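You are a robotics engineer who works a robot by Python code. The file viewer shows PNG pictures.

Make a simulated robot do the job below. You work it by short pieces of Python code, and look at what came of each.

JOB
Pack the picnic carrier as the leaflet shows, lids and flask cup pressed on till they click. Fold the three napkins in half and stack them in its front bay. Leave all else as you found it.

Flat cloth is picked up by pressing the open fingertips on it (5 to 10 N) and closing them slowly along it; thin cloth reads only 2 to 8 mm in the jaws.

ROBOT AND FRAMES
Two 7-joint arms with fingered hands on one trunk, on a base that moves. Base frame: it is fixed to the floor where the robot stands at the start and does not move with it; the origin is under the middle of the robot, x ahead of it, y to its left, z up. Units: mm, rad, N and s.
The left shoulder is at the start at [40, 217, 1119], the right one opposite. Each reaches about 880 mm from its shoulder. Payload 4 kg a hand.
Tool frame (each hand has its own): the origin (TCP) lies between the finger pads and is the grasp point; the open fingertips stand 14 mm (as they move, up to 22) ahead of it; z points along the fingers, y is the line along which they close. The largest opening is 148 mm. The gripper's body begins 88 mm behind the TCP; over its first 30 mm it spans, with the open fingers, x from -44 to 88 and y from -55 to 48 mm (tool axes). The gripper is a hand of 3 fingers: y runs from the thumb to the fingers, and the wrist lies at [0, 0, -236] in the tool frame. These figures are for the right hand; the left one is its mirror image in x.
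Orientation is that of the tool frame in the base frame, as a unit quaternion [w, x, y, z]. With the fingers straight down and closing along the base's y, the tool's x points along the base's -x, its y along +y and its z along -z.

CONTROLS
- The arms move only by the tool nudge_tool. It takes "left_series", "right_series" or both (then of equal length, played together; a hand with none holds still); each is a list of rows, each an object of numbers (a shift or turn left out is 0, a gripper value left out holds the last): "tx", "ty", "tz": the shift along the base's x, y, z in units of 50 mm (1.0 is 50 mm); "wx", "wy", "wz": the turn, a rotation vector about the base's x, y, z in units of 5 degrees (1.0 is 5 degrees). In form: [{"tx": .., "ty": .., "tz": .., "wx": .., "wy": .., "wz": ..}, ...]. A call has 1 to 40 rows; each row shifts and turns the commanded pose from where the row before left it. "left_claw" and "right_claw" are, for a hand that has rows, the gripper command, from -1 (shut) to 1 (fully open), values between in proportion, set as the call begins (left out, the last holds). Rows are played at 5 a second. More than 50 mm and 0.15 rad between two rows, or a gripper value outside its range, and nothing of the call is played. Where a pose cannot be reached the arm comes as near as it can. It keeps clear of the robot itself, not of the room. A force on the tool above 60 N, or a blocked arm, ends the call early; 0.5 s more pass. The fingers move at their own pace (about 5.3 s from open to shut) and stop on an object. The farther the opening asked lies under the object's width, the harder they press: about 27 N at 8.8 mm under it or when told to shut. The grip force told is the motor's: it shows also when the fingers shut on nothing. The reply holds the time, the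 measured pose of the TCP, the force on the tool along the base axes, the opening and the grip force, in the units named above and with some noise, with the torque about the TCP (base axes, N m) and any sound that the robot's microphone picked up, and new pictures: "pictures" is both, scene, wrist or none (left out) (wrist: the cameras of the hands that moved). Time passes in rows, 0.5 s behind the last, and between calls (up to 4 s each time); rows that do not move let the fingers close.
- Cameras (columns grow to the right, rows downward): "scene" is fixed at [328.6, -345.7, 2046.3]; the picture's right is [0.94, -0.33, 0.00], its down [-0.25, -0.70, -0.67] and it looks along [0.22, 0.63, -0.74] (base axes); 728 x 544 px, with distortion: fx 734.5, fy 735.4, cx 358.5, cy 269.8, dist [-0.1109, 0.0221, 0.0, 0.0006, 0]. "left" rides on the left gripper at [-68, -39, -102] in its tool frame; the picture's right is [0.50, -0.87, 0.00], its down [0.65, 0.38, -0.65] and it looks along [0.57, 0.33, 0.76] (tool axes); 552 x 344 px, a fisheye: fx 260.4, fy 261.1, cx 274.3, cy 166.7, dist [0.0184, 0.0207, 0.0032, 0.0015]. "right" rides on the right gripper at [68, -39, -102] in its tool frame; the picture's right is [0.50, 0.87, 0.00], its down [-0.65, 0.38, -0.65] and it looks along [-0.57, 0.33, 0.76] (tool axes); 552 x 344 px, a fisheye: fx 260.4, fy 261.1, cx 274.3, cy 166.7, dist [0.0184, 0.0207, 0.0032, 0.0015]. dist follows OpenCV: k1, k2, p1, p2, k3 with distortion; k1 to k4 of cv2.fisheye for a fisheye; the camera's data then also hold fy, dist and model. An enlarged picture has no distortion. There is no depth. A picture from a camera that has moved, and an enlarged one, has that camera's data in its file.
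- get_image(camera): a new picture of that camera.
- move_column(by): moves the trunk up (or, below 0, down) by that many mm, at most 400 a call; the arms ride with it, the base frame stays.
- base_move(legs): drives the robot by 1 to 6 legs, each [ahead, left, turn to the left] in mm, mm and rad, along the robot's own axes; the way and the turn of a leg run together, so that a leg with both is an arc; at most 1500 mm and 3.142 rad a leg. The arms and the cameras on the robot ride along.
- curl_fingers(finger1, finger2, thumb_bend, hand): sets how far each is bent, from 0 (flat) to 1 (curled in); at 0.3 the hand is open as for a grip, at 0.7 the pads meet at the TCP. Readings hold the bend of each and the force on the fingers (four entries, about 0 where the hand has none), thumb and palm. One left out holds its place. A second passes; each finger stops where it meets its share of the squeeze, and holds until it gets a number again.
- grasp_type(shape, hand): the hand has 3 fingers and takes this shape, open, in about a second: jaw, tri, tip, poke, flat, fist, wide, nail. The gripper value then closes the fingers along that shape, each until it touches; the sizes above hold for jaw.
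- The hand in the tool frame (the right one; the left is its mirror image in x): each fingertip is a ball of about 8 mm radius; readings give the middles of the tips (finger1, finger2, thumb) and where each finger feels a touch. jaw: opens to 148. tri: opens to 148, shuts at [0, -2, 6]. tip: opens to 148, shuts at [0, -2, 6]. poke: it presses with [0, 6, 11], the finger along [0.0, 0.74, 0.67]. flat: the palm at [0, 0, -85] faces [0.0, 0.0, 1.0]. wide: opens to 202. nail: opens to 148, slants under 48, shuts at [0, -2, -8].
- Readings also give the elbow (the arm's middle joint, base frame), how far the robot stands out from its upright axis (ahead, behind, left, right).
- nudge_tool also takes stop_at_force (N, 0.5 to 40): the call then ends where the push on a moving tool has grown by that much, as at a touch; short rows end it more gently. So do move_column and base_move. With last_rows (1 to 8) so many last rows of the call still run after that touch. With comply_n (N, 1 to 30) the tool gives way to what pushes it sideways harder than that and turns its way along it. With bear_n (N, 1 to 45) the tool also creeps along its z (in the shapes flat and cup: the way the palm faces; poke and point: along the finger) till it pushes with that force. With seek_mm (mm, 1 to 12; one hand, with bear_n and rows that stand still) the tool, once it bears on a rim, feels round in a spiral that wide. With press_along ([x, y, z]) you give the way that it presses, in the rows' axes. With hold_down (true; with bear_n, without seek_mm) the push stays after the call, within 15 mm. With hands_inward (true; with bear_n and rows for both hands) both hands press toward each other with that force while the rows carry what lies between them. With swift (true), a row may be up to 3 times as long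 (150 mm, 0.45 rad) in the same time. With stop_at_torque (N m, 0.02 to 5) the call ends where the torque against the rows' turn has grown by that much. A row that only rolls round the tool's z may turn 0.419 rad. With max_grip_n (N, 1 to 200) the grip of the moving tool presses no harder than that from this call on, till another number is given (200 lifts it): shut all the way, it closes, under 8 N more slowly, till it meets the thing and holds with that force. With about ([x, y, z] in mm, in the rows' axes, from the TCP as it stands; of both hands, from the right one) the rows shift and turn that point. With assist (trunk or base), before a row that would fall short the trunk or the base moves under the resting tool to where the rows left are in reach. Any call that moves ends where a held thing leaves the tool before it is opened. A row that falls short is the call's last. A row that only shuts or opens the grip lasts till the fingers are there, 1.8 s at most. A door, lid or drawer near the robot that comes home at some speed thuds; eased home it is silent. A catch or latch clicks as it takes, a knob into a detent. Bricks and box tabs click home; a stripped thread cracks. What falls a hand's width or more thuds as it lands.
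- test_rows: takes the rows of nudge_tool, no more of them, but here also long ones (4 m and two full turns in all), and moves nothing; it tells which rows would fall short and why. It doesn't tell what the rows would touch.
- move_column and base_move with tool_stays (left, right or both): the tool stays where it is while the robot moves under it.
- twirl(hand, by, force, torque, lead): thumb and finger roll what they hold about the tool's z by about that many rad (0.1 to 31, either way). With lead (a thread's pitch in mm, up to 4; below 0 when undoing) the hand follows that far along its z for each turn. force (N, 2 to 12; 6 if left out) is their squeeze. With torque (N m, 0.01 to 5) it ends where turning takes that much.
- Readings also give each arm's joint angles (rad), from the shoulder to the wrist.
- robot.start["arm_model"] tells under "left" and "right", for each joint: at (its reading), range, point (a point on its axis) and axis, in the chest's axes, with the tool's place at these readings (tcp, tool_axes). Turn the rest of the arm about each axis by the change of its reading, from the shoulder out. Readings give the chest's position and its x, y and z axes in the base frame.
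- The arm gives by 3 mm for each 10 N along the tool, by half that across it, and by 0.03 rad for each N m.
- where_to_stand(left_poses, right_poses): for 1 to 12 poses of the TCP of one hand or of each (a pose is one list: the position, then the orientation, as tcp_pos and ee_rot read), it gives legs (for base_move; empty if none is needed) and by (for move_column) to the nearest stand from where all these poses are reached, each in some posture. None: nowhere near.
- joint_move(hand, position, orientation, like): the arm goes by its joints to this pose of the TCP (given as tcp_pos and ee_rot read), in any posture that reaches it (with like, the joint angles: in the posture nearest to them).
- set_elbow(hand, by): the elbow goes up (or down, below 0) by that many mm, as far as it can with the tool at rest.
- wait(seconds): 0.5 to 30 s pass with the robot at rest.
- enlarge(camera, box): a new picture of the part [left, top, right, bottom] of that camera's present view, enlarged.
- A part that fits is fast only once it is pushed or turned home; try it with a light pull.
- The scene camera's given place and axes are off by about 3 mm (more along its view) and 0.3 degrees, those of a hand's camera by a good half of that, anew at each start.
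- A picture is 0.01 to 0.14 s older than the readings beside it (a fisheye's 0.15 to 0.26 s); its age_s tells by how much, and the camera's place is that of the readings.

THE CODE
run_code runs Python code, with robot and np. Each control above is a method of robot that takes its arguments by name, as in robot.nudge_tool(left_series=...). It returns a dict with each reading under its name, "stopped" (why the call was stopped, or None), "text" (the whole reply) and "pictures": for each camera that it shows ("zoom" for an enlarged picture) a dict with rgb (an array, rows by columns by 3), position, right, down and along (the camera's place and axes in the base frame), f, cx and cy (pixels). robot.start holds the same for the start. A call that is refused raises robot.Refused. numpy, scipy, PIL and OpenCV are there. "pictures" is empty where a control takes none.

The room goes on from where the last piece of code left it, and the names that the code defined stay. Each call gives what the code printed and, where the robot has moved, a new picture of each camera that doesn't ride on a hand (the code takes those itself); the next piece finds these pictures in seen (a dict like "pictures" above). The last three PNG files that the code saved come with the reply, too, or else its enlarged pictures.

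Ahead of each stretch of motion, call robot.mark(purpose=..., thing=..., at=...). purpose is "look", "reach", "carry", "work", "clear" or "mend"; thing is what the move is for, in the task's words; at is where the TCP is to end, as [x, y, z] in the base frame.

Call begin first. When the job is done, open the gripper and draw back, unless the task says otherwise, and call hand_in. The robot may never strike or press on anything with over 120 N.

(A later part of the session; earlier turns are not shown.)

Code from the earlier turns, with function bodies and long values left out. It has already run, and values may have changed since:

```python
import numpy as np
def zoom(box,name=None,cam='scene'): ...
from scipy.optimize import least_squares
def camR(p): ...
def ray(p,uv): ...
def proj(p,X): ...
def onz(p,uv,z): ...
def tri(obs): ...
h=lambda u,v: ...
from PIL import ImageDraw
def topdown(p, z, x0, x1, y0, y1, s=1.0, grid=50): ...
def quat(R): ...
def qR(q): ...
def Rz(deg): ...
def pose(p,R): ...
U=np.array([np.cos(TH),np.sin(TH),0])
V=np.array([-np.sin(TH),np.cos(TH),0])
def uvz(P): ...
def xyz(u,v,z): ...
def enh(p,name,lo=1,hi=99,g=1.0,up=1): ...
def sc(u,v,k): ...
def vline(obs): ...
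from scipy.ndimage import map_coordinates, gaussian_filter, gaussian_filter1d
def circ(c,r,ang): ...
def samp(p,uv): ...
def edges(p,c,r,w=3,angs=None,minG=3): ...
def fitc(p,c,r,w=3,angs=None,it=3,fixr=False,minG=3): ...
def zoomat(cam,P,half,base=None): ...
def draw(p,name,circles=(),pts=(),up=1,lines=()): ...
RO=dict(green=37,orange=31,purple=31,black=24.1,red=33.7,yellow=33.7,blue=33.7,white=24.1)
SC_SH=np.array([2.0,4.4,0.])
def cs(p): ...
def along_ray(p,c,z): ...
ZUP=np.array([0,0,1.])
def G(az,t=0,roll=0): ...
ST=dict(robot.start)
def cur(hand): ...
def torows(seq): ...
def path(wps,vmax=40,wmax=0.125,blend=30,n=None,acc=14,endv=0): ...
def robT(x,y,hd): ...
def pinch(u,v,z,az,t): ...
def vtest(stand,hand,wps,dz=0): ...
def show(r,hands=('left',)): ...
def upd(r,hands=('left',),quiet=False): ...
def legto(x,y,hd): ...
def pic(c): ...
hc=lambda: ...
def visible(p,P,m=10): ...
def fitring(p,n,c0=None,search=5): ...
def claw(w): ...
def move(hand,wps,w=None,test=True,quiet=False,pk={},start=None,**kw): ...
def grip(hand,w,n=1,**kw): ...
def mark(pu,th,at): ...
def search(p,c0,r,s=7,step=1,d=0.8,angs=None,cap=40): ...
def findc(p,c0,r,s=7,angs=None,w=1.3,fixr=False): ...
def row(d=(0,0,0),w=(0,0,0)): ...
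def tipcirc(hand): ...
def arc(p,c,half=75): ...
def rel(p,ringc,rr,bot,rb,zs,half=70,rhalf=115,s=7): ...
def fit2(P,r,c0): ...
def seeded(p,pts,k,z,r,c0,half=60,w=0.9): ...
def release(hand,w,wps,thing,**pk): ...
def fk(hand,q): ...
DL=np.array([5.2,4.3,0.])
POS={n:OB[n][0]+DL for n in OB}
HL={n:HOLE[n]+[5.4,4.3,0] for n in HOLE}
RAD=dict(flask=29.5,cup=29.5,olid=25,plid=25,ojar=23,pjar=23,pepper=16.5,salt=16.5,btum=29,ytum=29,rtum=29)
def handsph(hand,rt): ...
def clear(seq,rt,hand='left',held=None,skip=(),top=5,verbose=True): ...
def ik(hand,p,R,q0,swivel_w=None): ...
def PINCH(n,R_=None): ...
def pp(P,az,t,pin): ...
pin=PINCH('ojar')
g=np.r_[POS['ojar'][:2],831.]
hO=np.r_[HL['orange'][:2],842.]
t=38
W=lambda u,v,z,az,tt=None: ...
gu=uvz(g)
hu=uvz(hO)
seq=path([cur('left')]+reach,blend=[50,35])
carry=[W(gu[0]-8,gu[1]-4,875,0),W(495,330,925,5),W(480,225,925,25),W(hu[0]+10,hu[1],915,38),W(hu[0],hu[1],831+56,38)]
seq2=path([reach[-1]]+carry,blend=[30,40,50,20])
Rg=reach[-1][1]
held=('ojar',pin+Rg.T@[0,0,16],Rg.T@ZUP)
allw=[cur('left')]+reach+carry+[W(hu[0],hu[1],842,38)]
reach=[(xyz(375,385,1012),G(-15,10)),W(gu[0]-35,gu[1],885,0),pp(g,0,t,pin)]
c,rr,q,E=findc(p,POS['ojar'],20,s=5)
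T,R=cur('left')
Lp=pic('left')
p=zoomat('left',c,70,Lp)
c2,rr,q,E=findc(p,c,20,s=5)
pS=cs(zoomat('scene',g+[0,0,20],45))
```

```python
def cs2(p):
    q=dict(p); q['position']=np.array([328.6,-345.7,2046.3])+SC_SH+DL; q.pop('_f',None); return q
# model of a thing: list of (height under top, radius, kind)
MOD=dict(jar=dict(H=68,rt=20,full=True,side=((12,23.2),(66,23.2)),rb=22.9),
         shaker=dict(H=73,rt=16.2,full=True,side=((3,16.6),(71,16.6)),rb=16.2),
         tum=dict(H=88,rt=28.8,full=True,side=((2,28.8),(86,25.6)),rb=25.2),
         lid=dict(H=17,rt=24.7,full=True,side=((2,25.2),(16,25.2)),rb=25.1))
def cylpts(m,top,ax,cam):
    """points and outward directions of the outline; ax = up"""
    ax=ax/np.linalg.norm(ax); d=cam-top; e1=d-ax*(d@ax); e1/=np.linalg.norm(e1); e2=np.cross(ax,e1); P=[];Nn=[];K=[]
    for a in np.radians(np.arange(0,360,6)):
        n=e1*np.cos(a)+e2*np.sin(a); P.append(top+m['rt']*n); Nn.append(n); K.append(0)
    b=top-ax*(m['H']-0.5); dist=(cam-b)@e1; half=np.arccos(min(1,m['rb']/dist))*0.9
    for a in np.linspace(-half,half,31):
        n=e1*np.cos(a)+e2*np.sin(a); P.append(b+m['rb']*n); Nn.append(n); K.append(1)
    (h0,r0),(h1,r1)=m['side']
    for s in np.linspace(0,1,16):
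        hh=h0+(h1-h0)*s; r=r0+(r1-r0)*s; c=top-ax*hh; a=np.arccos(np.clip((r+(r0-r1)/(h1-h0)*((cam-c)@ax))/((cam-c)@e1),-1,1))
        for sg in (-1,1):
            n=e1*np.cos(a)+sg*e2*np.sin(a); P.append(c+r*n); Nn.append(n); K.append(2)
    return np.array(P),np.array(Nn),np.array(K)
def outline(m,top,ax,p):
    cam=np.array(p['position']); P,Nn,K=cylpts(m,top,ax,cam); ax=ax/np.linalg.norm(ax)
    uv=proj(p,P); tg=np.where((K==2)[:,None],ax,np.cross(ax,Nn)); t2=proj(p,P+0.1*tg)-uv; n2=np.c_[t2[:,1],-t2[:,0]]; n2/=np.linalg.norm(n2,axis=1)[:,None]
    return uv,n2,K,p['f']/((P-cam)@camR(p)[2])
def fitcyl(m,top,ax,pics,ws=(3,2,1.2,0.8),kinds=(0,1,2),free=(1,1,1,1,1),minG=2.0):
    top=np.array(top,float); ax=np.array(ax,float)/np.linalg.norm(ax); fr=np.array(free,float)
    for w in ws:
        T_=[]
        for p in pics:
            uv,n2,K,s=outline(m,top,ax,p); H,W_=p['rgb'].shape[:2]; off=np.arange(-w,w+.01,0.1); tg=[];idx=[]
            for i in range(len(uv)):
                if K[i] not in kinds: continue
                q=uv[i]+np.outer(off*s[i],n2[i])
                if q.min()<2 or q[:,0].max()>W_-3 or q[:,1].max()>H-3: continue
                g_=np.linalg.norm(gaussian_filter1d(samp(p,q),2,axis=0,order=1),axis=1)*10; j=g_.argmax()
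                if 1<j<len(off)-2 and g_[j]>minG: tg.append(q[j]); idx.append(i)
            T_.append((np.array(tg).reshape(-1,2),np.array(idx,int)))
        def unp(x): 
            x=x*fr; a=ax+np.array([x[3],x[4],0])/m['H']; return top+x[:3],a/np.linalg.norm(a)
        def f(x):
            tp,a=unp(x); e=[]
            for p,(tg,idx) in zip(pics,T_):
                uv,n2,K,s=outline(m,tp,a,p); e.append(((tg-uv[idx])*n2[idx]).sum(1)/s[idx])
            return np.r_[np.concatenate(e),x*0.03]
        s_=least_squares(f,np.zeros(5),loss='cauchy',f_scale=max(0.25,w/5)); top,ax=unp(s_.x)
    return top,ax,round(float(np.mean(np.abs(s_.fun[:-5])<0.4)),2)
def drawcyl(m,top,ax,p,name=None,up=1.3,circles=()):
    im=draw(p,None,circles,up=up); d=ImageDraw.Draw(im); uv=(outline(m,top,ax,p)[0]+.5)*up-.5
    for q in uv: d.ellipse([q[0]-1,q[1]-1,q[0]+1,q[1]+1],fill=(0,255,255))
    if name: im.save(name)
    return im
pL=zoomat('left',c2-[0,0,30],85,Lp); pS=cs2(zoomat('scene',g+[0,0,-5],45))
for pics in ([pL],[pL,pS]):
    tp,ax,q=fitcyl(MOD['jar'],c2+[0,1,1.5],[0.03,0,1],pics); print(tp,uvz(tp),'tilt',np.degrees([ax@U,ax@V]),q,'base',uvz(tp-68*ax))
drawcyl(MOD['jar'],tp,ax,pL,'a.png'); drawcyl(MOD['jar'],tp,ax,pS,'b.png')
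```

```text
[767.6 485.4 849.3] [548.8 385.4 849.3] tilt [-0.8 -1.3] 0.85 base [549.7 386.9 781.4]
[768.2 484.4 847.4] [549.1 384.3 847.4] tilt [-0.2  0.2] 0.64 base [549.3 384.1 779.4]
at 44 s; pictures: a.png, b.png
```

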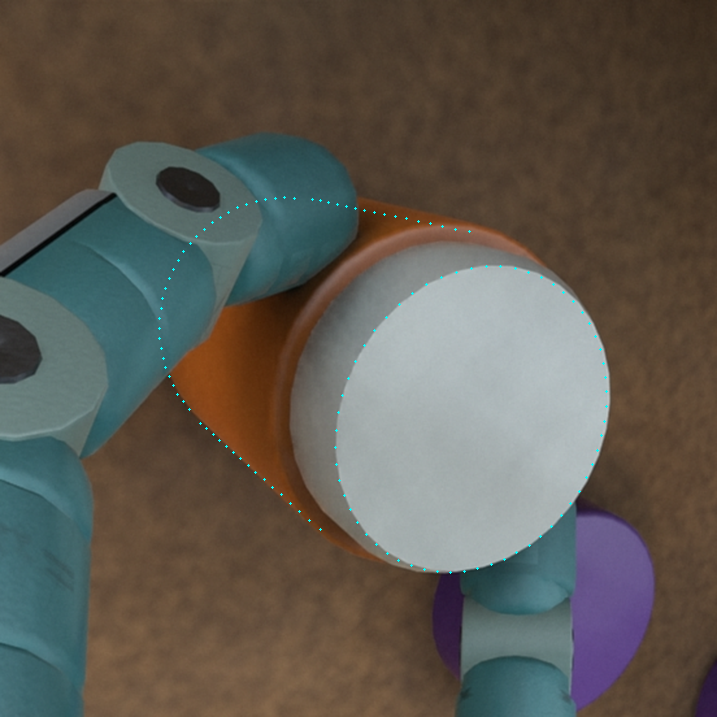

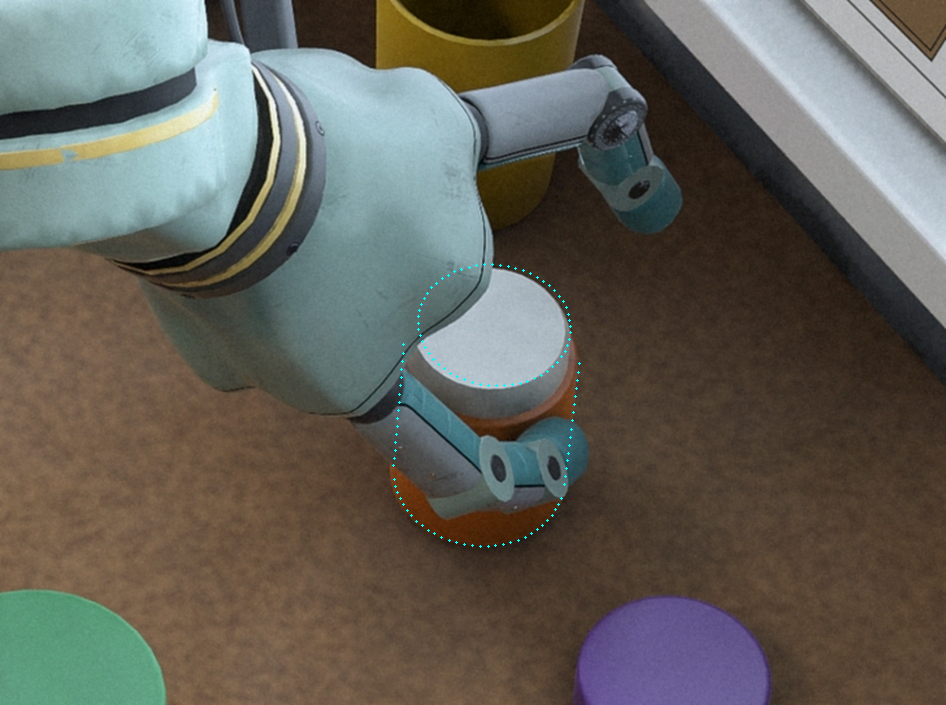

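```python
MOD['jar'].update(side=((12,23.6),(66,23.6)),rb=23.2); RAD['ojar']=RAD['pjar']=23.6
T,R=cur('left'); top_in=R.T@(np.array([768,484.8,847.8])-T); ax_in=R.T@ZUP
B=lambda u,v,zb,az,H=68:pp(xyz(u,v,zb+H),az,t,top_in)
j=uvz(T+R@top_in); hu=uvz(HL['orange'])
carry=[B(j[0]-6,j[1]-2,825,0),B(505,325,876,5),B(490,190,876,25),B(hu[0]+15,hu[1]-8,860,38),B(hu[0],hu[1],835,38)]
pk=dict(blend=[30,40,60,15],vmax=35)
seq2=path([cur('left')]+carry,**pk); res=clear(seq2,[33,33,48],held=('ojar',top_in,ax_in),skip=['table'],top=7)
if min(x[0] for x in res if x[1]!='deck')>=10:
    mark('carry','orange jar',carry[-1][0]-[0,0,45])
    r=move('left',carry,pk=pk)
    T,R=cur('left'); Lp=pic('left'); tp0=T+R@top_in
    pL=zoomat('left',tp0-[0,0,35],85,Lp); pS=cs2(zoomat('scene',tp0-[0,0,45],45))
    tp,ax,q=fitcyl(MOD['jar'],tp0,R@ax_in,[pL]); print(uvz(tp),'tilt',np.degrees([ax@U,ax@V]),q,'base',uvz(tp-68*ax),'moved in hand',tp-tp0)
    drawcyl(MOD['jar'],tp,ax,pL,'a.png',circles=[(HL['orange'],31)]); drawcyl(MOD['jar'],tp,ax,pS,'b.png',circles=[(HL['orange'],31)])
    Rp=pic('right'); pR=zoomat('right',tp0-[0,0,45],40,Rp); draw(pR,'c.png',up=1.3)
```

```text
clearance: [(6, 'deck', 'held', 16.0), (20, 'flask', 'th', 16.0), (23, 'flask', 'held', 16.0), (25, 'salt', 'held', 7.3), (31, 'rtum', 'held', 10.0), (39, 'plid', 'f2', 0.0), (39, 'plid', 'held', 1.7)] of 16
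t 47.6 stopped: None
left uvz [342.6 199.9 900.6] F [0.1, -0.2, -1.3] T [0.12, 0.03, 0.06] w 53.2 gf 6.8 bend [0.56, 0.55, 0.48] ff [6.5, 6.4, 0.1, 0.0, 0.0, 0.1]
  tips [[-29.0, 13.3, 11.5], [29.1, 13.5, 10.9], [-0.2, -47.8, 5.8]] q [1.897, 0.974, -2.114, 2.138, -2.749, 2.281, 1.745] elbow [ 279.2  371.5 1177. ]
  extra {'left_touch': [[-22.7, 12.9, 11.2], [24.3, 12.9, 10.8], None], "left joints allow a turn about the tool's z of": [5.061, -1.396]}
  rows 16 err [0.1 0.  1.1] [ 0.1  0.  -0.1]
[339.  195.6 905. ] tilt [-0.1 -1.5] 0.87 base [339.1 197.4 837. ] moved in hand [-0.9 -0.4  0.9]
at 48 s; pictures: scene, a.png, b.png, c.png
```

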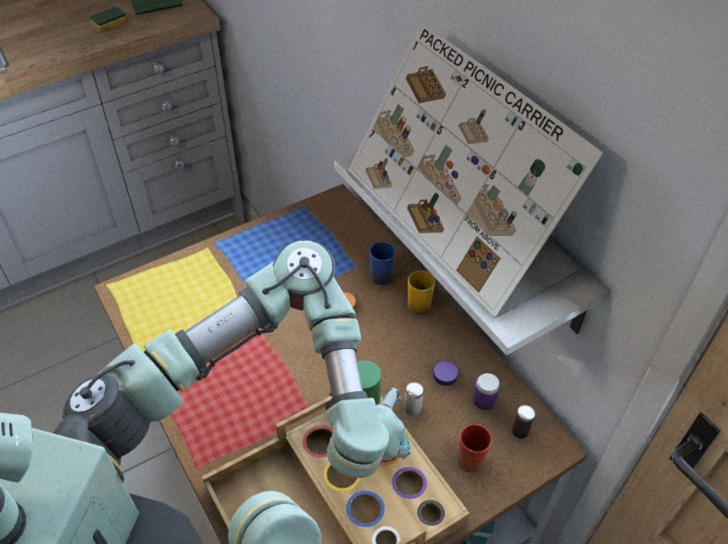

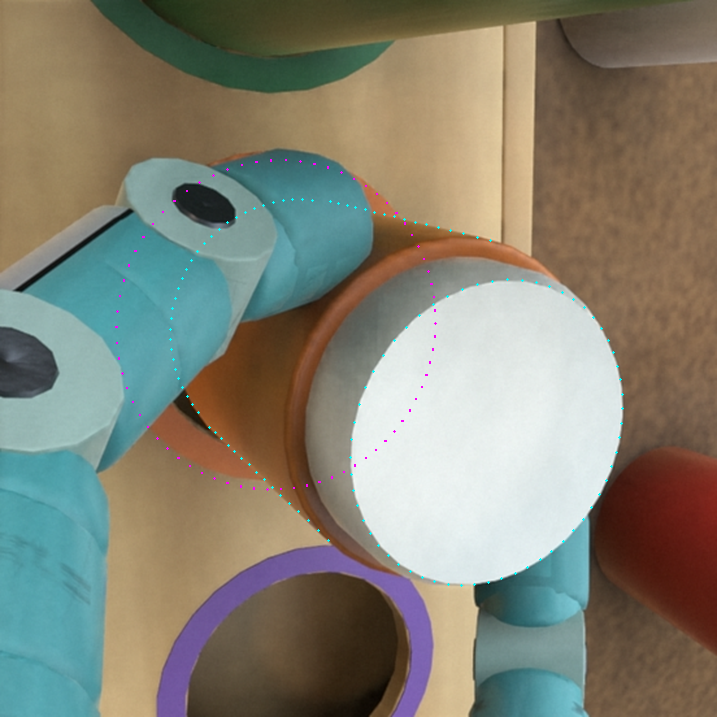

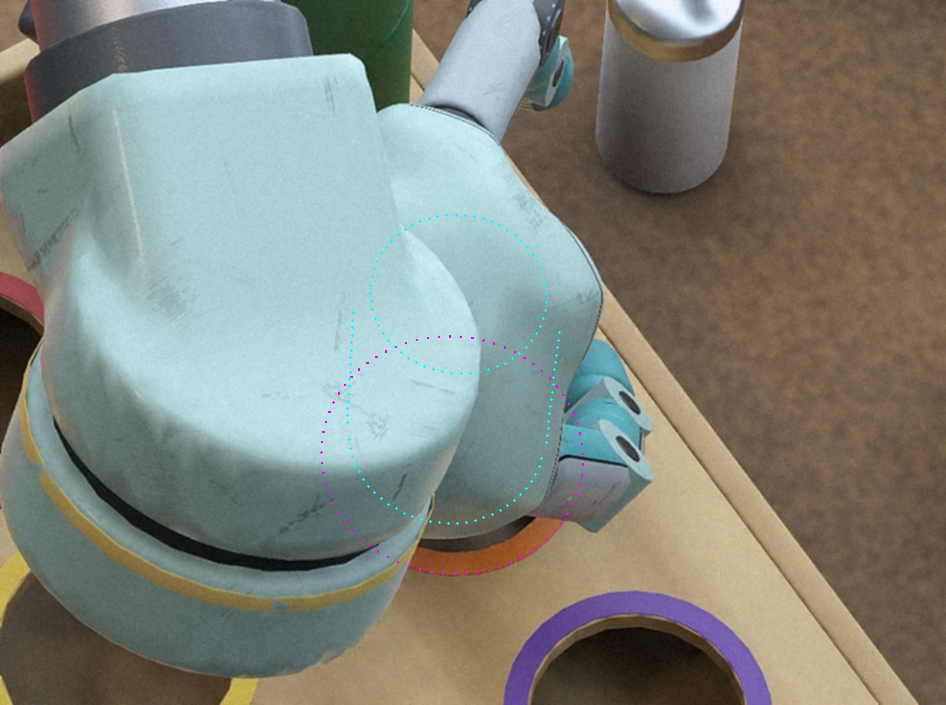

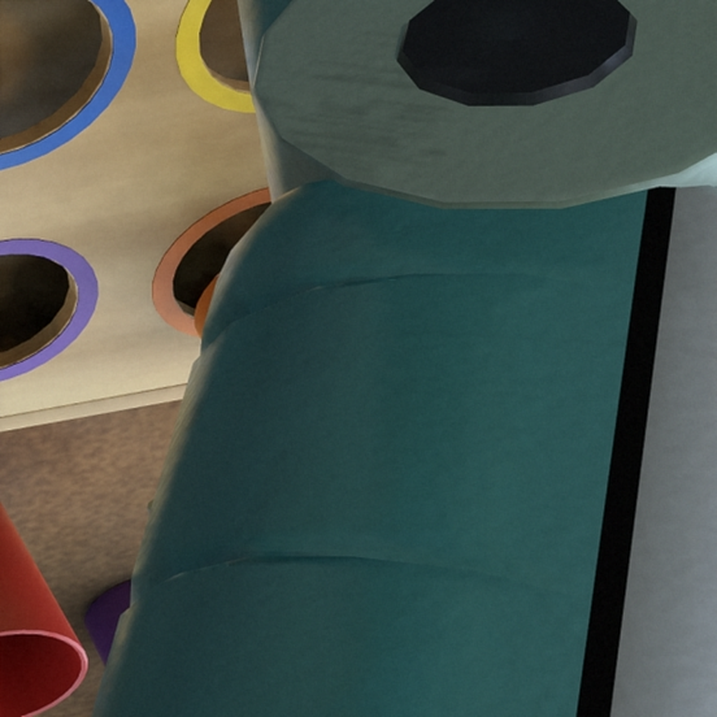

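```python
def ringoff(Lp,names,search=3,cam='left'):
    out={}
    for n in names:
        if not visible(Lp,HL[n]): continue
        p=zoomat(cam,HL[n],60,Lp); c,rr,q,E=fitring(p,n,HL[n],search=search); out[n]=c-HL[n]
        print(' ',n,'off uv',(uvz(c)-uvz(HL[n]))[:2].round(2),'dr',round(rr-RO[n],2),'q',round(q,2),len(E))
    return out
ro=ringoff(Lp,['purple','black','blue','yellow','white'])
a0=np.radians(np.arange(-135,-40,3))
for n,angs in (('green',np.radians(np.arange(-130,-30,3))),):
    c,rr,q,E=findc(pL,HL[n],37,s=3,angs=angs,fixr=True); print(n,(uvz(c)-uvz(HL[n])).round(2),q)
pts=[(150,425),(190,463),(230,477),(215,163),(240,154),(370,178),(410,218)]
P=onz(pL,[sc(*q,1.3) for q in pts],829); x,q=fit2(P,31.05,HL['orange']); print('orange manual',(uvz(np.r_[x,829])-uvz(HL['orange'])).round(2),q)
print('base - HL',uvz(tp-68*ax)-uvz(HL['orange']))
p2=zoomat('left',HL['orange'],45,Lp); drawcyl(MOD['jar'],tp,ax,p2,'a.png',up=1.6,circles=[(np.r_[x,829],31),(np.r_[x,829],25)])
```

```text
purple off uv [-1.7  2.7] dr -0.29 q 0.91 90
  black off uv [-2.   3.7] dr -0.33 q 1.0 90
  blue off uv [-0.7  2.2] dr -0.07 q 0.65 86
  yellow off uv [-1.1  1.5] dr -0.23 q 0.87 90
  white off uv [2. 2.] dr 0.55 q 0.45 80
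green [-1.   1.9  0. ] 0.967741935483871
orange manual [-0.3  1.7  0. ] 0.7142857142857143
base - HL [-0.8  1.6  8. ]
at 48 s; pictures: a.png
```

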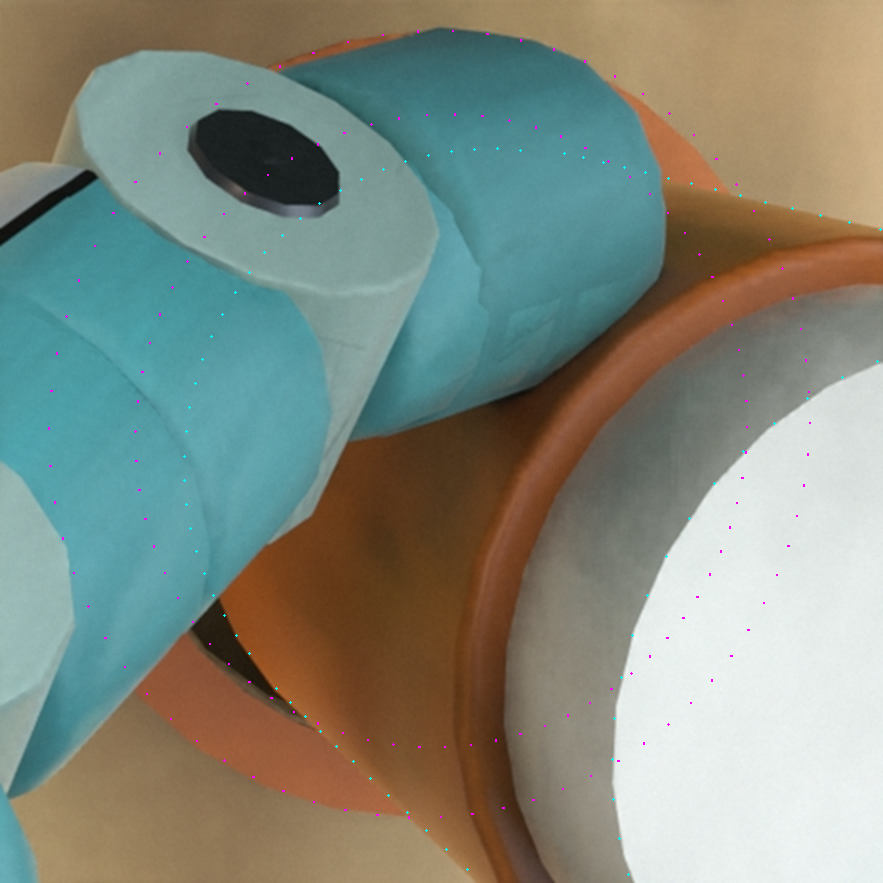

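```python
T,R=cur('left')
mark('carry','orange jar',T+[0,0,-47])
rows=[row(V*0.3+[0,0,-3]),row((0,0,-4))]+[row(V*0.08+[0,0,-5])]*8+[row((0,0,-3))]*2
print(robot.test_rows(left_series=rows)['text'][:200])
r=upd(robot.nudge_tool(left_series=rows,stop_at_force=3))
T,R=cur('left'); Lp=pic('left'); tp0=T+R@top_in
pL=zoomat('left',tp0-[0,0,20],85,Lp)
tp,ax,q=fitcyl(MOD['jar'],tp0,R@ax_in,[pL],kinds=(0,2)); print(uvz(tp),'tilt',np.degrees([ax@U,ax@V]),q,'base',uvz(tp-68*ax),'moved in hand',tp-tp0)
drawcyl(MOD['jar'],tp,ax,pL,'a.png')
```

```text
every row is in reach
left fingertips at the last pose, as now bent (base frame): [[578.0, 281.0, 831.0], [622.0, 242.0, 831.0], [629.0, 296.0, 872.0]]
t 50.6 stopped: stopped in row 12 (left hand): the force on the tool changed by as much as was asked; the commanded pose now lies on the row's line, as far along as the tool got
left uvz [342.8 200.8 853.2] F [-0.5, -0.4, -0.2] T [0.1, -0.02, 0.0] w 52.1 gf 7.3 bend [0.56, 0.56, 0.48] ff [7.4, 7.2, 0.0, 0.0, 0.0, 0.0]
  tips [[-29.5, 12.1, 10.2], [30.0, 11.8, 10.9], [-0.2, -47.8, 5.8]] q [1.759, 0.969, -2.101, 2.112, -2.801, 2.21, 1.831] elbow [ 284.1  365.4 1147. ]
  extra {'left_touch': [[-23.0, 11.4, 11.8], [23.8, 11.9, 11.4], None], "left joints allow a turn about the tool's z of": [5.061, -1.222], 'stopped in row 12 (left hand)': "the force on the tool changed by as much as was asked; the commanded pose now lies on the row's line, as far along as the tool got"}
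[340.2 197.5 859.4] tilt [ 1.3 -0.8] 0.91 base [338.7 198.5 791.4] moved in hand [-0.1  0.8  2.7]
at 51 s; pictures: scene, a.png
```

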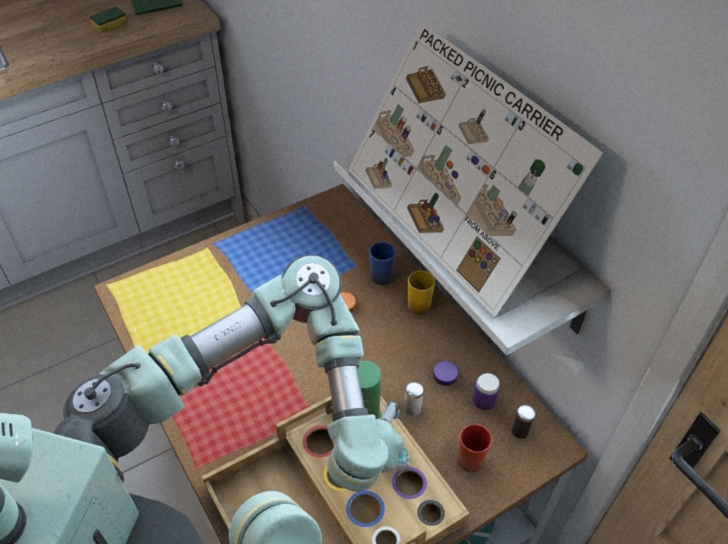

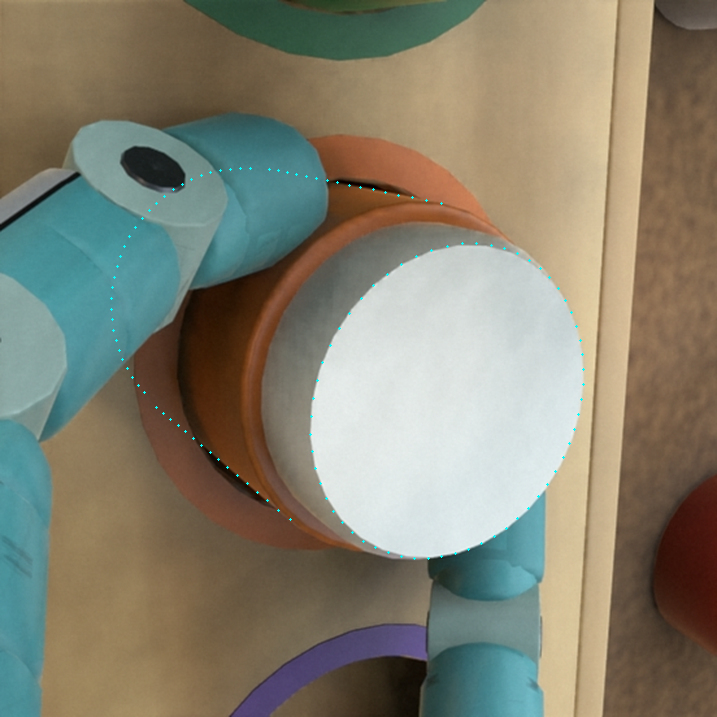

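```python
POS['ojar']=np.r_[tp[:2],858.]
def letgo(hand,w,wps,thing,pre=3,skip=(),rt=None,**pk):
    seq=path([cur(hand)]+list(wps),**pk); rows=[row((0,0,0.25))]*pre+torows(seq)
    clear(seq,rt if rt is not None else w/2+8,hand,skip=skip)
    tt=robot.test_rows(**{hand+'_series':rows})['text']
    if not tt.startswith('every'): print('NOT MOVED',tt); return None
    mark('clear',thing,wps[-1][0])
    return upd(robot.nudge_tool(**{hand+'_series':rows,hand+'_claw':claw(w)}),(hand,))
T,R=cur('left')
pin=np.array([0,15.5,8.5]); g=np.r_[POS['pjar'][:2]+[1,0.5],832.]; gu=uvz(g)
up=(T+[0,0,48]-V*4,R)
reach=[W(450,180,905,15),W(gu[0]-30,gu[1]-2,880,0),pp(g,0,t,pin)]
print(robot.test_rows(left_series=torows([cur('left'),up]+reach))['text'])
clear(path([up]+reach,blend=[50,35]),48)
r=letgo('left',72,[up],'orange jar',skip=['deck'])
```

```text
every row is in reach
left fingertips at the last pose, as now bent (base frame): [[836.0, 348.0, 832.0], [847.0, 290.0, 832.0], [885.0, 328.0, 873.0]]
  clearance: [(12, 'flask', 'f1', 2.3), (12, 'pjar', 'f2', 10.7), (15, 'rtum', 'f2', 6.0), (19, 'ojar', 'f1', 1.7), (31, 'pepper', 'f2', 11.0)] of 11
  clearance: [(9, 'ojar', 'f2', 0.3), (20, 'flask', 'th', 0.7), (47, 'table', 'f2', 0.0), (63, 'salt', 'th', 0.0), (79, 'hL', 'f1', 0.0)] of 4
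t 54.0 stopped: None
left uvz [342.4 196.8 902.1] F [-0.1, -0.2, -0.7] T [0.16, -0.01, 0.03] w 72.2 gf 0.0 bend [0.51, 0.51, 0.5] ff [0.0, 0.1, 0.0, 0.0, 0.0, 0.1]
  tips [[-38.0, 22.2, 6.6], [38.0, 22.2, 5.3], [-0.4, -44.2, 6.0]] q [1.892, 0.969, -2.101, 2.131, -2.749, 2.29, 1.738] elbow [ 279.8  369.3 1177. ]
  extra {"left joints allow a turn about the tool's z of": [5.061, -1.396]}
at 54 s; pictures: scene
```

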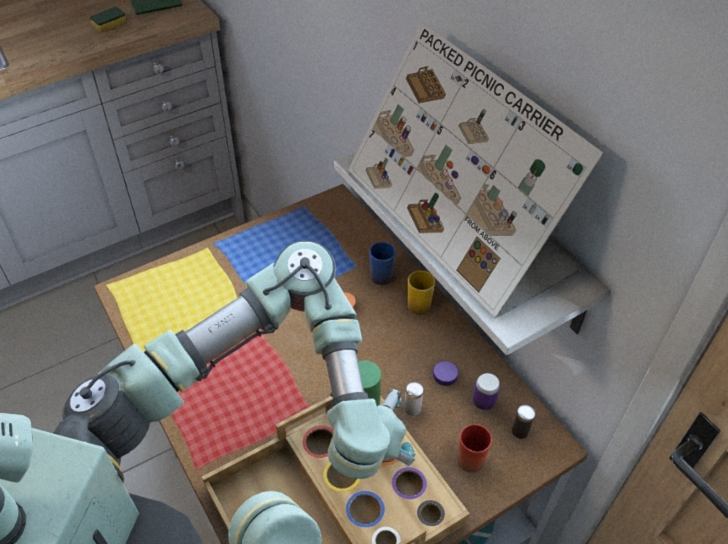

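```python
T,R=cur('left'); Lp=pic('left')
p=zoomat('left',POS['ojar'],60,Lp); c,rr,q,E=findc(p,POS['ojar'],20,s=3); print('ojar top',uvz(c),rr,q)
reach=[W(425,172,912,24),W(gu[0]-35,gu[1]-3,900,2),pp(g,0,t,pin)]
res=clear(path([cur('left')]+reach,blend=[50,35]),48)
if res[0][0]>=10:
    mark('reach','purple jar',reach[-1][0])
    r=move('left',reach,w=78,pk=dict(blend=[50,35]))
    T,R=cur('left'); Lp=pic('left')
    p=zoomat('left',POS['pjar'],70,Lp); c,rr,q,E=findc(p,POS['pjar'],20,s=5); print('jar top',c,rr,q,'rel pinch (u,v)',uvz(c)-uvz(T+R@pin))
    draw(Lp,'b.png',[(POS[n],RAD[n]) for n in POS],pts=[T+R@np.array(x) for x in ST['left_fingertips']],up=2)
```

```text
ojar top [339.9 196.7 858. ] 20.194284333944328 0.9222222222222223
  clearance: [(12, 'pjar', 'f2', 10.7), (17, 'flask', 'f1', 2.0), (21, 'ojar', 'f1', 1.3), (23, 'rtum', 'f2', 9.3), (27, 'shelf', 'wrist', 8.0)] of 11
t 56.8 stopped: None
left uvz [591.1 207.7 848.1] F [-1.3, -0.1, -0.4] T [0.13, -0.18, 0.04] w 77.8 gf 0.1 bend [0.49, 0.49, 0.49] ff [0.0, 0.1, 0.0, 0.1, 0.0, 0.0]
  tips [[-40.8, 23.9, 5.7], [40.2, 22.8, 5.5], [0.1, -47.0, 5.9]] q [1.639, 1.124, -1.962, 1.37, -2.47, 1.148, 1.014] elbow [ 275.3  418.2 1121. ]
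  extra {"left joints allow a turn about the tool's z of": [4.189, -2.269]}
  rows 11 err [-0.1  0.1 -0.1] [-0.1  0.   0.1]
jar top [837.3 318.  847. ] 19.96014484822169 1.0 rel pinch (u,v) [ 0.2 -0.2 15.1]
at 57 s; pictures: scene, b.png
```

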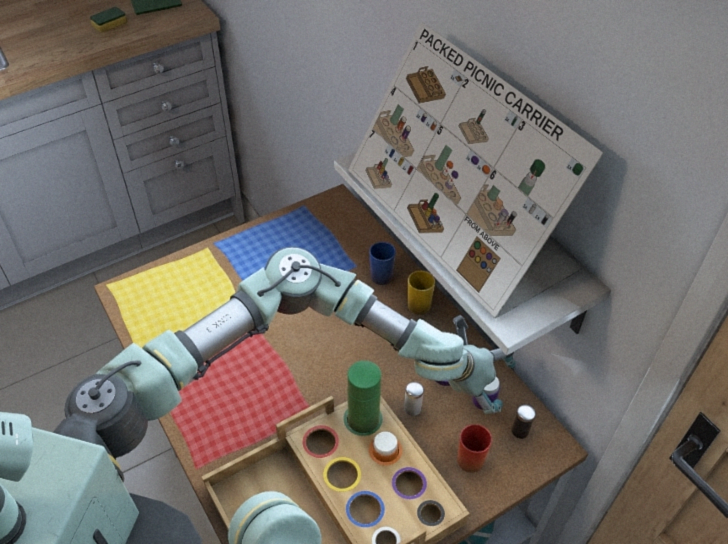

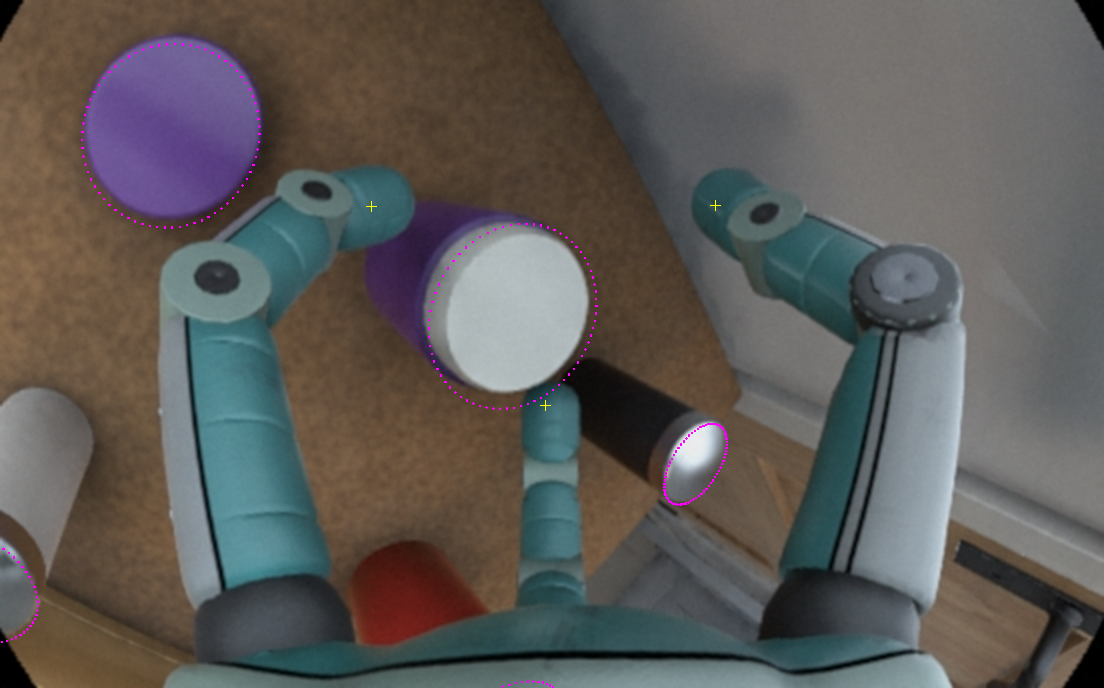

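```python
p=zoomat('left',POS['plid'],60,Lp); cc,rr,q,E=findc(p,POS['plid'],24.5,s=4); print('plid',uvz(cc),rr,q,cc-POS['plid']); PLID_L=cc
mark('reach','purple jar',cur('left')[0])
r=upd(robot.curl_fingers(finger1=0.68,finger2=0.68,hand='left'))
T,R=cur('left'); Lp=pic('left')
pL=zoomat('left',c-[0,0,30],85,Lp); c2,rr,q,E=findc(pL,c+U*3,20,s=5)
tp,ax,q=fitcyl(MOD['jar'],c2,[0,0,1],[pL]); print(uvz(tp),'tilt',np.degrees([ax@U,ax@V]),q,'base',uvz(tp-68*ax)); drawcyl(MOD['jar'],tp,ax,pL,'a.png')
top_in=R.T@(tp-T); ax_in=R.T@ax; print('top_in',top_in)
j=uvz(tp); hu=uvz(HL['purple'])+[-1,2,0]
carry=[B(j[0]-10,j[1]-2,812,0),B(490,185,858,8),B(hu[0]+22,hu[1]+22,858,20),B(hu[0],hu[1],835,20)]
pk=dict(blend=[25,45,20],vmax=35)
seq2=path([cur('left')]+carry,**pk); res=clear(seq2,[33,33,48],held=('pjar',top_in,ax_in),skip=['table'],top=7)
fin=B(hu[0],hu[1],789,20); clear([fin,fin],44,skip=['pjar','deck'])
print(robot.test_rows(left_series=torows([cur('left')]+carry+[fin]))['text'])
```

```text
plid [551.3 297.6 796.2] 24.813073485209067 1.0 [1.4 1.6 0. ]
t 58.2 stopped: None
left uvz [591.1 208.  847.6] F [-1.2, -0.3, -0.2] T [0.15, -0.15, 0.06] w 52.4 gf 7.2 bend [0.56, 0.56, 0.49] ff [7.3, 7.2, 0.1, 0.0, 0.1, 0.0]
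  tips [[-28.9, 13.2, 11.4], [28.9, 14.1, 10.6], [0.1, -47.0, 5.9]] q [1.639, 1.124, -1.962, 1.37, -2.47, 1.148, 1.014] elbow [ 275.3  418.2 1121. ]
  extra {'left_mean force': [-1.25, -0.02, -0.41], 'left_touch': [[-23.6, 13.8, 10.9], [24.3, 13.2, 10.6], None], 'right_mean force': [0.02, -0.18, -0.13]}
[589.7 206.1 847.4] tilt [ 1.1 -1. ] 0.85 base [588.5 207.3 779.4]
top_in [ 1.9  1.2 -0.7]
  clearance: [(5, 'deck', 'held', 12.0), (13, 'ojar', 'held', 9.0), (14, 'rtum', 'held', 6.0), (30, 'rtum', 'f2', 4.7), (32, 'flask', 'f1', 7.0), (32, 'shelf', 'wrist', 2.3), (33, 'brk1', 'th', 3.0)] of 12
  clearance: [(17, 'hR', 'f2', 1.0), (18, 'ojar', 'f1', 1.0), (51, 'table', 'f1', 1.0), (58, 'flask', 'cam', 1.0), (67, 'rtum', 'th', 1.0)] of 1
every row is in reach
left fingertips at the last pose, as now bent (base frame): [[598.0, 210.0, 841.0], [627.0, 160.0, 840.0], [650.0, 208.0, 882.0]]
at 58 s; pictures: scene, a.png
```

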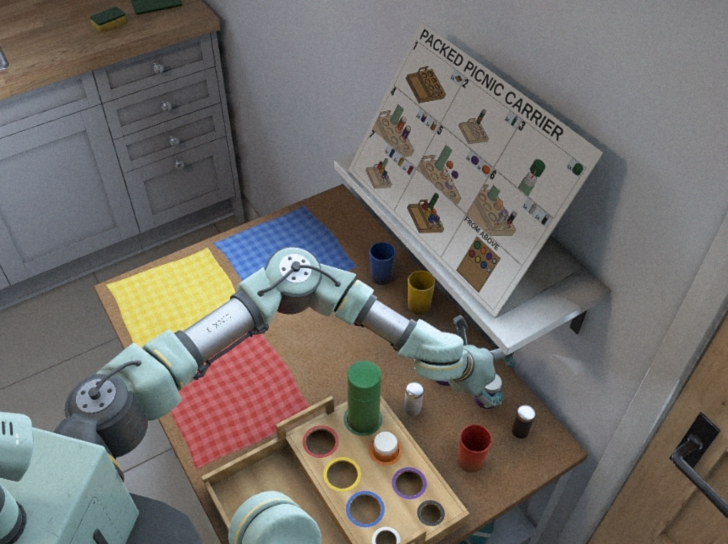

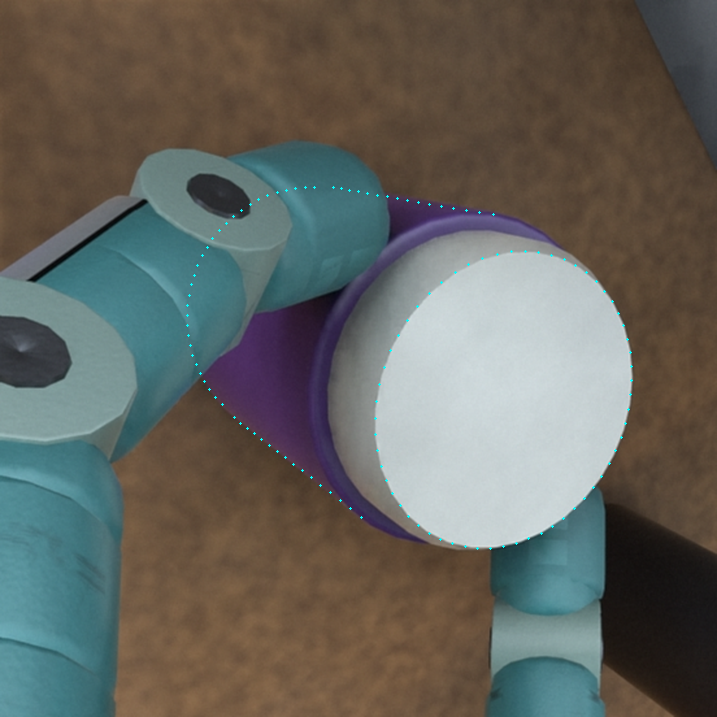

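```python
carry=[B(j[0]-10,j[1]-2,812,0),B(500,185,876,8),B(hu[0]+15,hu[1]+10,870,20),B(hu[0],hu[1],835,20)]
seq2=path([cur('left')]+carry,**pk); res=clear(seq2,[33,33,48],held=('pjar',top_in,ax_in),skip=['table'],top=7)
def hover_check(kind,hole,others,H,save=True):
    T,R=cur('left'); Lp=pic('left'); tp0=T+R@top_in
    pL=zoomat('left',tp0-[0,0,H/2],90,Lp)
    tp,ax,q=fitcyl(MOD[kind],tp0,R@ax_in,[pL]); base=tp-H*ax
    print('top',uvz(tp),'tilt',np.degrees([ax@U,ax@V]),q,'base',uvz(base),'moved in hand',tp-tp0)
    ro=ringoff(Lp,others+[hole])
    print('base - HL (u,v)',(uvz(base)-uvz(HL[hole])).round(2))
    drawcyl(MOD[kind],tp,ax,pL,'a.png',circles=[(HL[hole],RO[hole])])
    pS=cs2(zoomat('scene',tp0-[0,0,H*.7],45)); drawcyl(MOD[kind],tp,ax,pS,'b.png',circles=[(HL[hole],RO[hole])])
    Rp=pic('right'); pR=zoomat('right',tp0-[0,0,H*.7],40,Rp); draw(pR,'c.png',up=1.3)
    return tp,ax,ro,pL,pS,pR
if min(x[0] for x in res if x[1]!='deck')>=10:
    mark('carry','purple jar',carry[-1][0]-[0,0,45])
    r=move('left',carry,pk=pk)
    tp,ax,ro,pL,pS,pR=hover_check('jar','purple',['orange','black','white','blue'],68)
```

```text
clearance: [(5, 'deck', 'held', 13.0), (11, 'rtum', 'held', 6.3), (22, 'ojar', 'held', 10.3), (28, 'brk1', 'th', 3.0), (28, 'shelf', 'wrist', 2.7), (30, 'rtum', 'f2', 1.3), (34, 'ojar', 'f1', 13.0)] of 13
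t 61.3 stopped: None
left uvz [341.1 122.  904.1] F [-0.6, -0.1, -1.8] T [0.15, -0.08, 0.01] w 52.4 gf 7.1 bend [0.56, 0.56, 0.49] ff [7.2, 7.2, 0.0, 0.1, 0.0, 0.0]
  tips [[-28.9, 13.2, 11.4], [28.9, 14.1, 10.6], [0.1, -47.0, 5.9]] q [1.854, 0.853, -2.049, 2.119, -2.768, 2.168, 1.637] elbow [ 282.4  326.  1178. ]
  extra {'left_touch': [[-23.3, 14.8, 10.8], [23.8, 13.0, 10.4], None], "left joints allow a turn about the tool's z of": [5.061, -1.396]}
  rows 13 err [ 0.3 -0.4  0.9] [ 0.1 -0.2  0.3]
top [339.6 120.2 904.4] tilt [ 1.6 -1.1] 0.83 base [337.7 121.5 836.5] moved in hand [-0.9  0.2  0.5]
  orange off uv [-2.3 -0.7] dr -0.4 q 0.8 89
  black off uv [-2.8  1.5] dr -0.28 q 0.78 86
  white off uv [-3.1 -0.1] dr 0.4 q 0.55 88
  blue off uv [-1.6  0.2] dr -0.41 q 0.68 90
  purple off uv [-3.2  1.8] dr 0.14 q 0.48 86
base - HL (u,v) [-3.6  3.2  7.5]
at 61 s; pictures: scene, a.png, b.png, c.png
```

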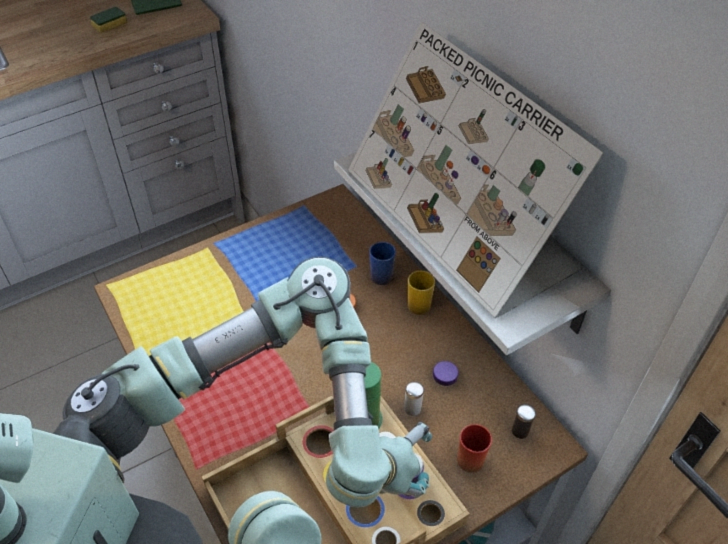

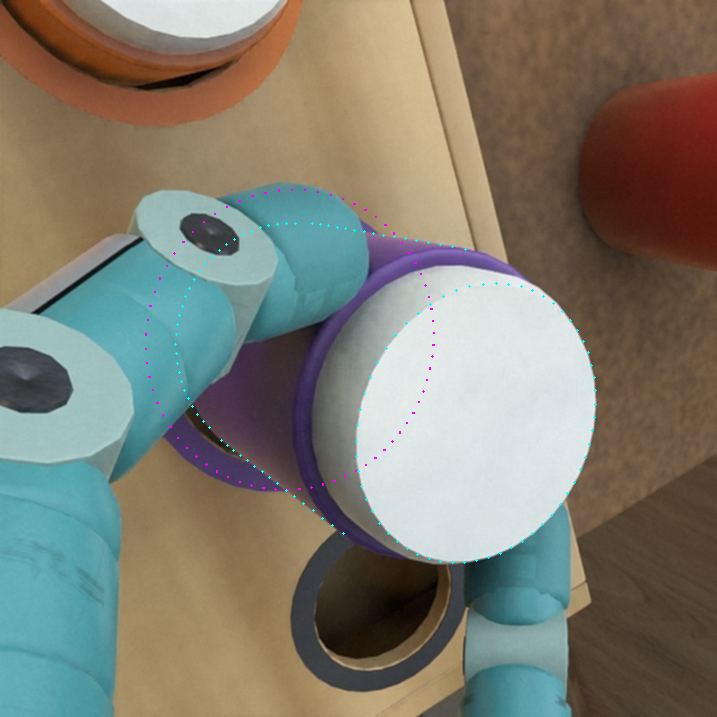

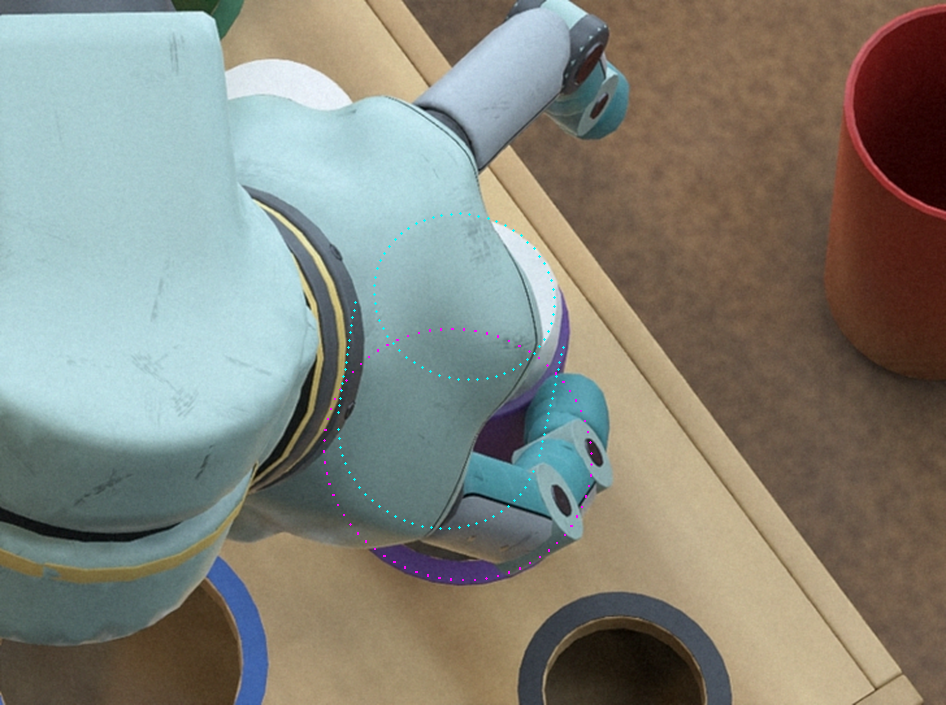

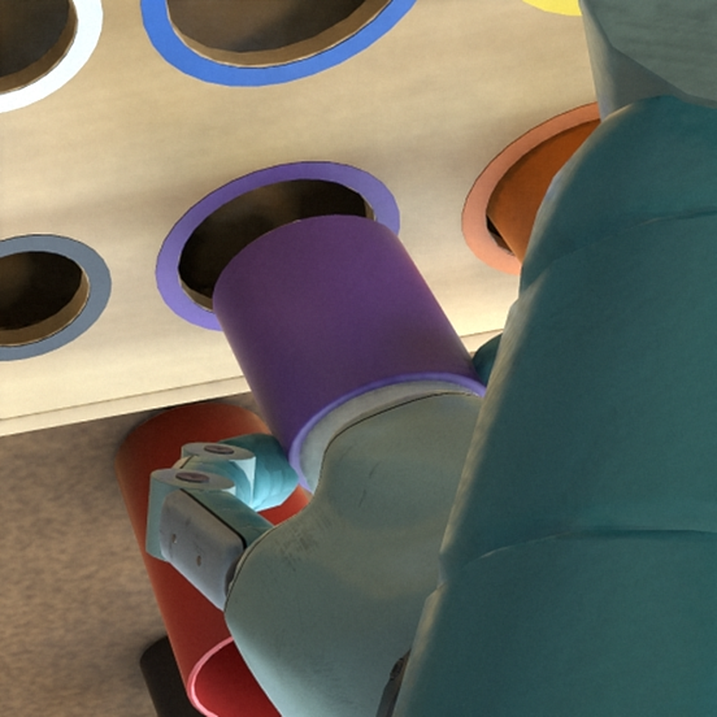

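```python
def rightcheck(pR,hole,base,rb,zs,guess=(-8,-2.5,0)):
    c,rr,q,E=findc(pR,HL[hole]+guess,RO[hole],s=5,angs=arc(pR,HL[hole],120)); print('R ring',c-HL[hole],round(rr-RO[hole],2),round(q,2))
    b0=base+(c-HL[hole])-(0)
    for z in zs:
        b,rb_,qb,Eb=findc(pR,np.r_[b0[:2],z],rb,s=5,angs=arc(pR,b0,65),fixr=True,w=0.9); print('  z',z,'base-ring uv',(uvz(b)-uvz(c))[:2].round(2),round(qb,2))
    return c,b
cR,bR=rightcheck(pR,'purple',tp-68*ax+[2.5,0,0],23.2,(836,837,838)); draw(pR,'c.png',[(cR,31),(bR,23.2)],up=1.3)
Zc=cs2(zoom([280,370,480,544]))
for n in HL:
    c,rr,q,E=fitring(Zc,n,HL[n],search=2); print(n,(uvz(c)-uvz(HL[n]))[:2].round(2),round(q,2))
```

```text
R ring [-8.3 -2.4  0. ] 0.09 0.99
  z 836 base-ring uv [5.9 5.4] 0.93
  z 837 base-ring uv [4.9 4.9] 0.95
  z 838 base-ring uv [3.9 4.5] 0.95
green [-0.4 -0.7] 0.57
orange [-0.8  1.5] 0.38
purple [-1.3 -1.2] 0.51
black [-1.1 -0.9] 1.0
red [-0.8 -0.9] 0.86
yellow [-1.1 -1.1] 0.48
blue [-1.  -0.8] 0.84
white [-1.2 -0.7] 0.98
at 61 s; pictures: c.png
```

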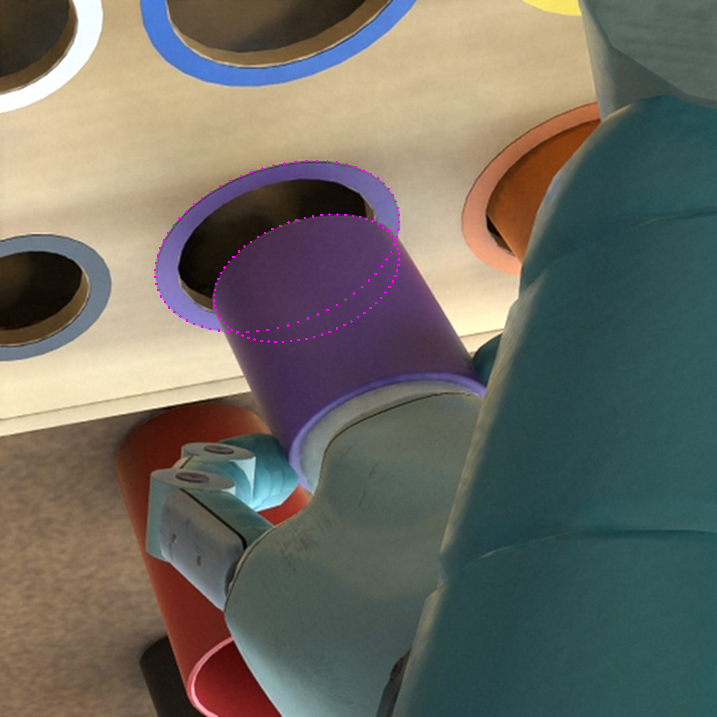

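```python
def shifted(p,d):
    q=dict(p); q['position']=np.array(p['position'])-np.array(d); return q
offL=U*-2.5+V*0.4; offR=cR-HL['purple']
for pics in ([shifted(pL,offL)],[shifted(pR,offR)],[shifted(pL,offL),shifted(pR,offR)]):
    tp2,ax2,q=fitcyl(MOD['jar'],tp-offL,ax,pics,ws=(5,4,3,2,1.2,0.8)); base=tp2-68*ax2
    print('top',uvz(tp2)-uvz(HL['purple']),'tilt',np.degrees([ax2@U,ax2@V]),q,'base',uvz(base)-uvz(HL['purple']))
drawcyl(MOD['jar'],tp2,ax2,pics[0],'a.png',circles=[(HL['purple'],31)],up=1.6); drawcyl(MOD['jar'],tp2,ax2,pics[1],'b.png',circles=[(HL['purple'],31)],up=1.6)
```

```text
top [ 0.8  1.5 75.4] tilt [ 1.5 -1. ] 0.82 base [-1.   2.7  7.5]
top [-10.7  -0.5  83.3] tilt [-8.2 -2.7] 0.71 base [-1.   2.7 16.1]
top [ 0.7  1.7 75.7] tilt [ 1.7 -1.4] 0.68 base [-1.3  3.3  7.7]
at 61 s; pictures: a.png, b.png
```

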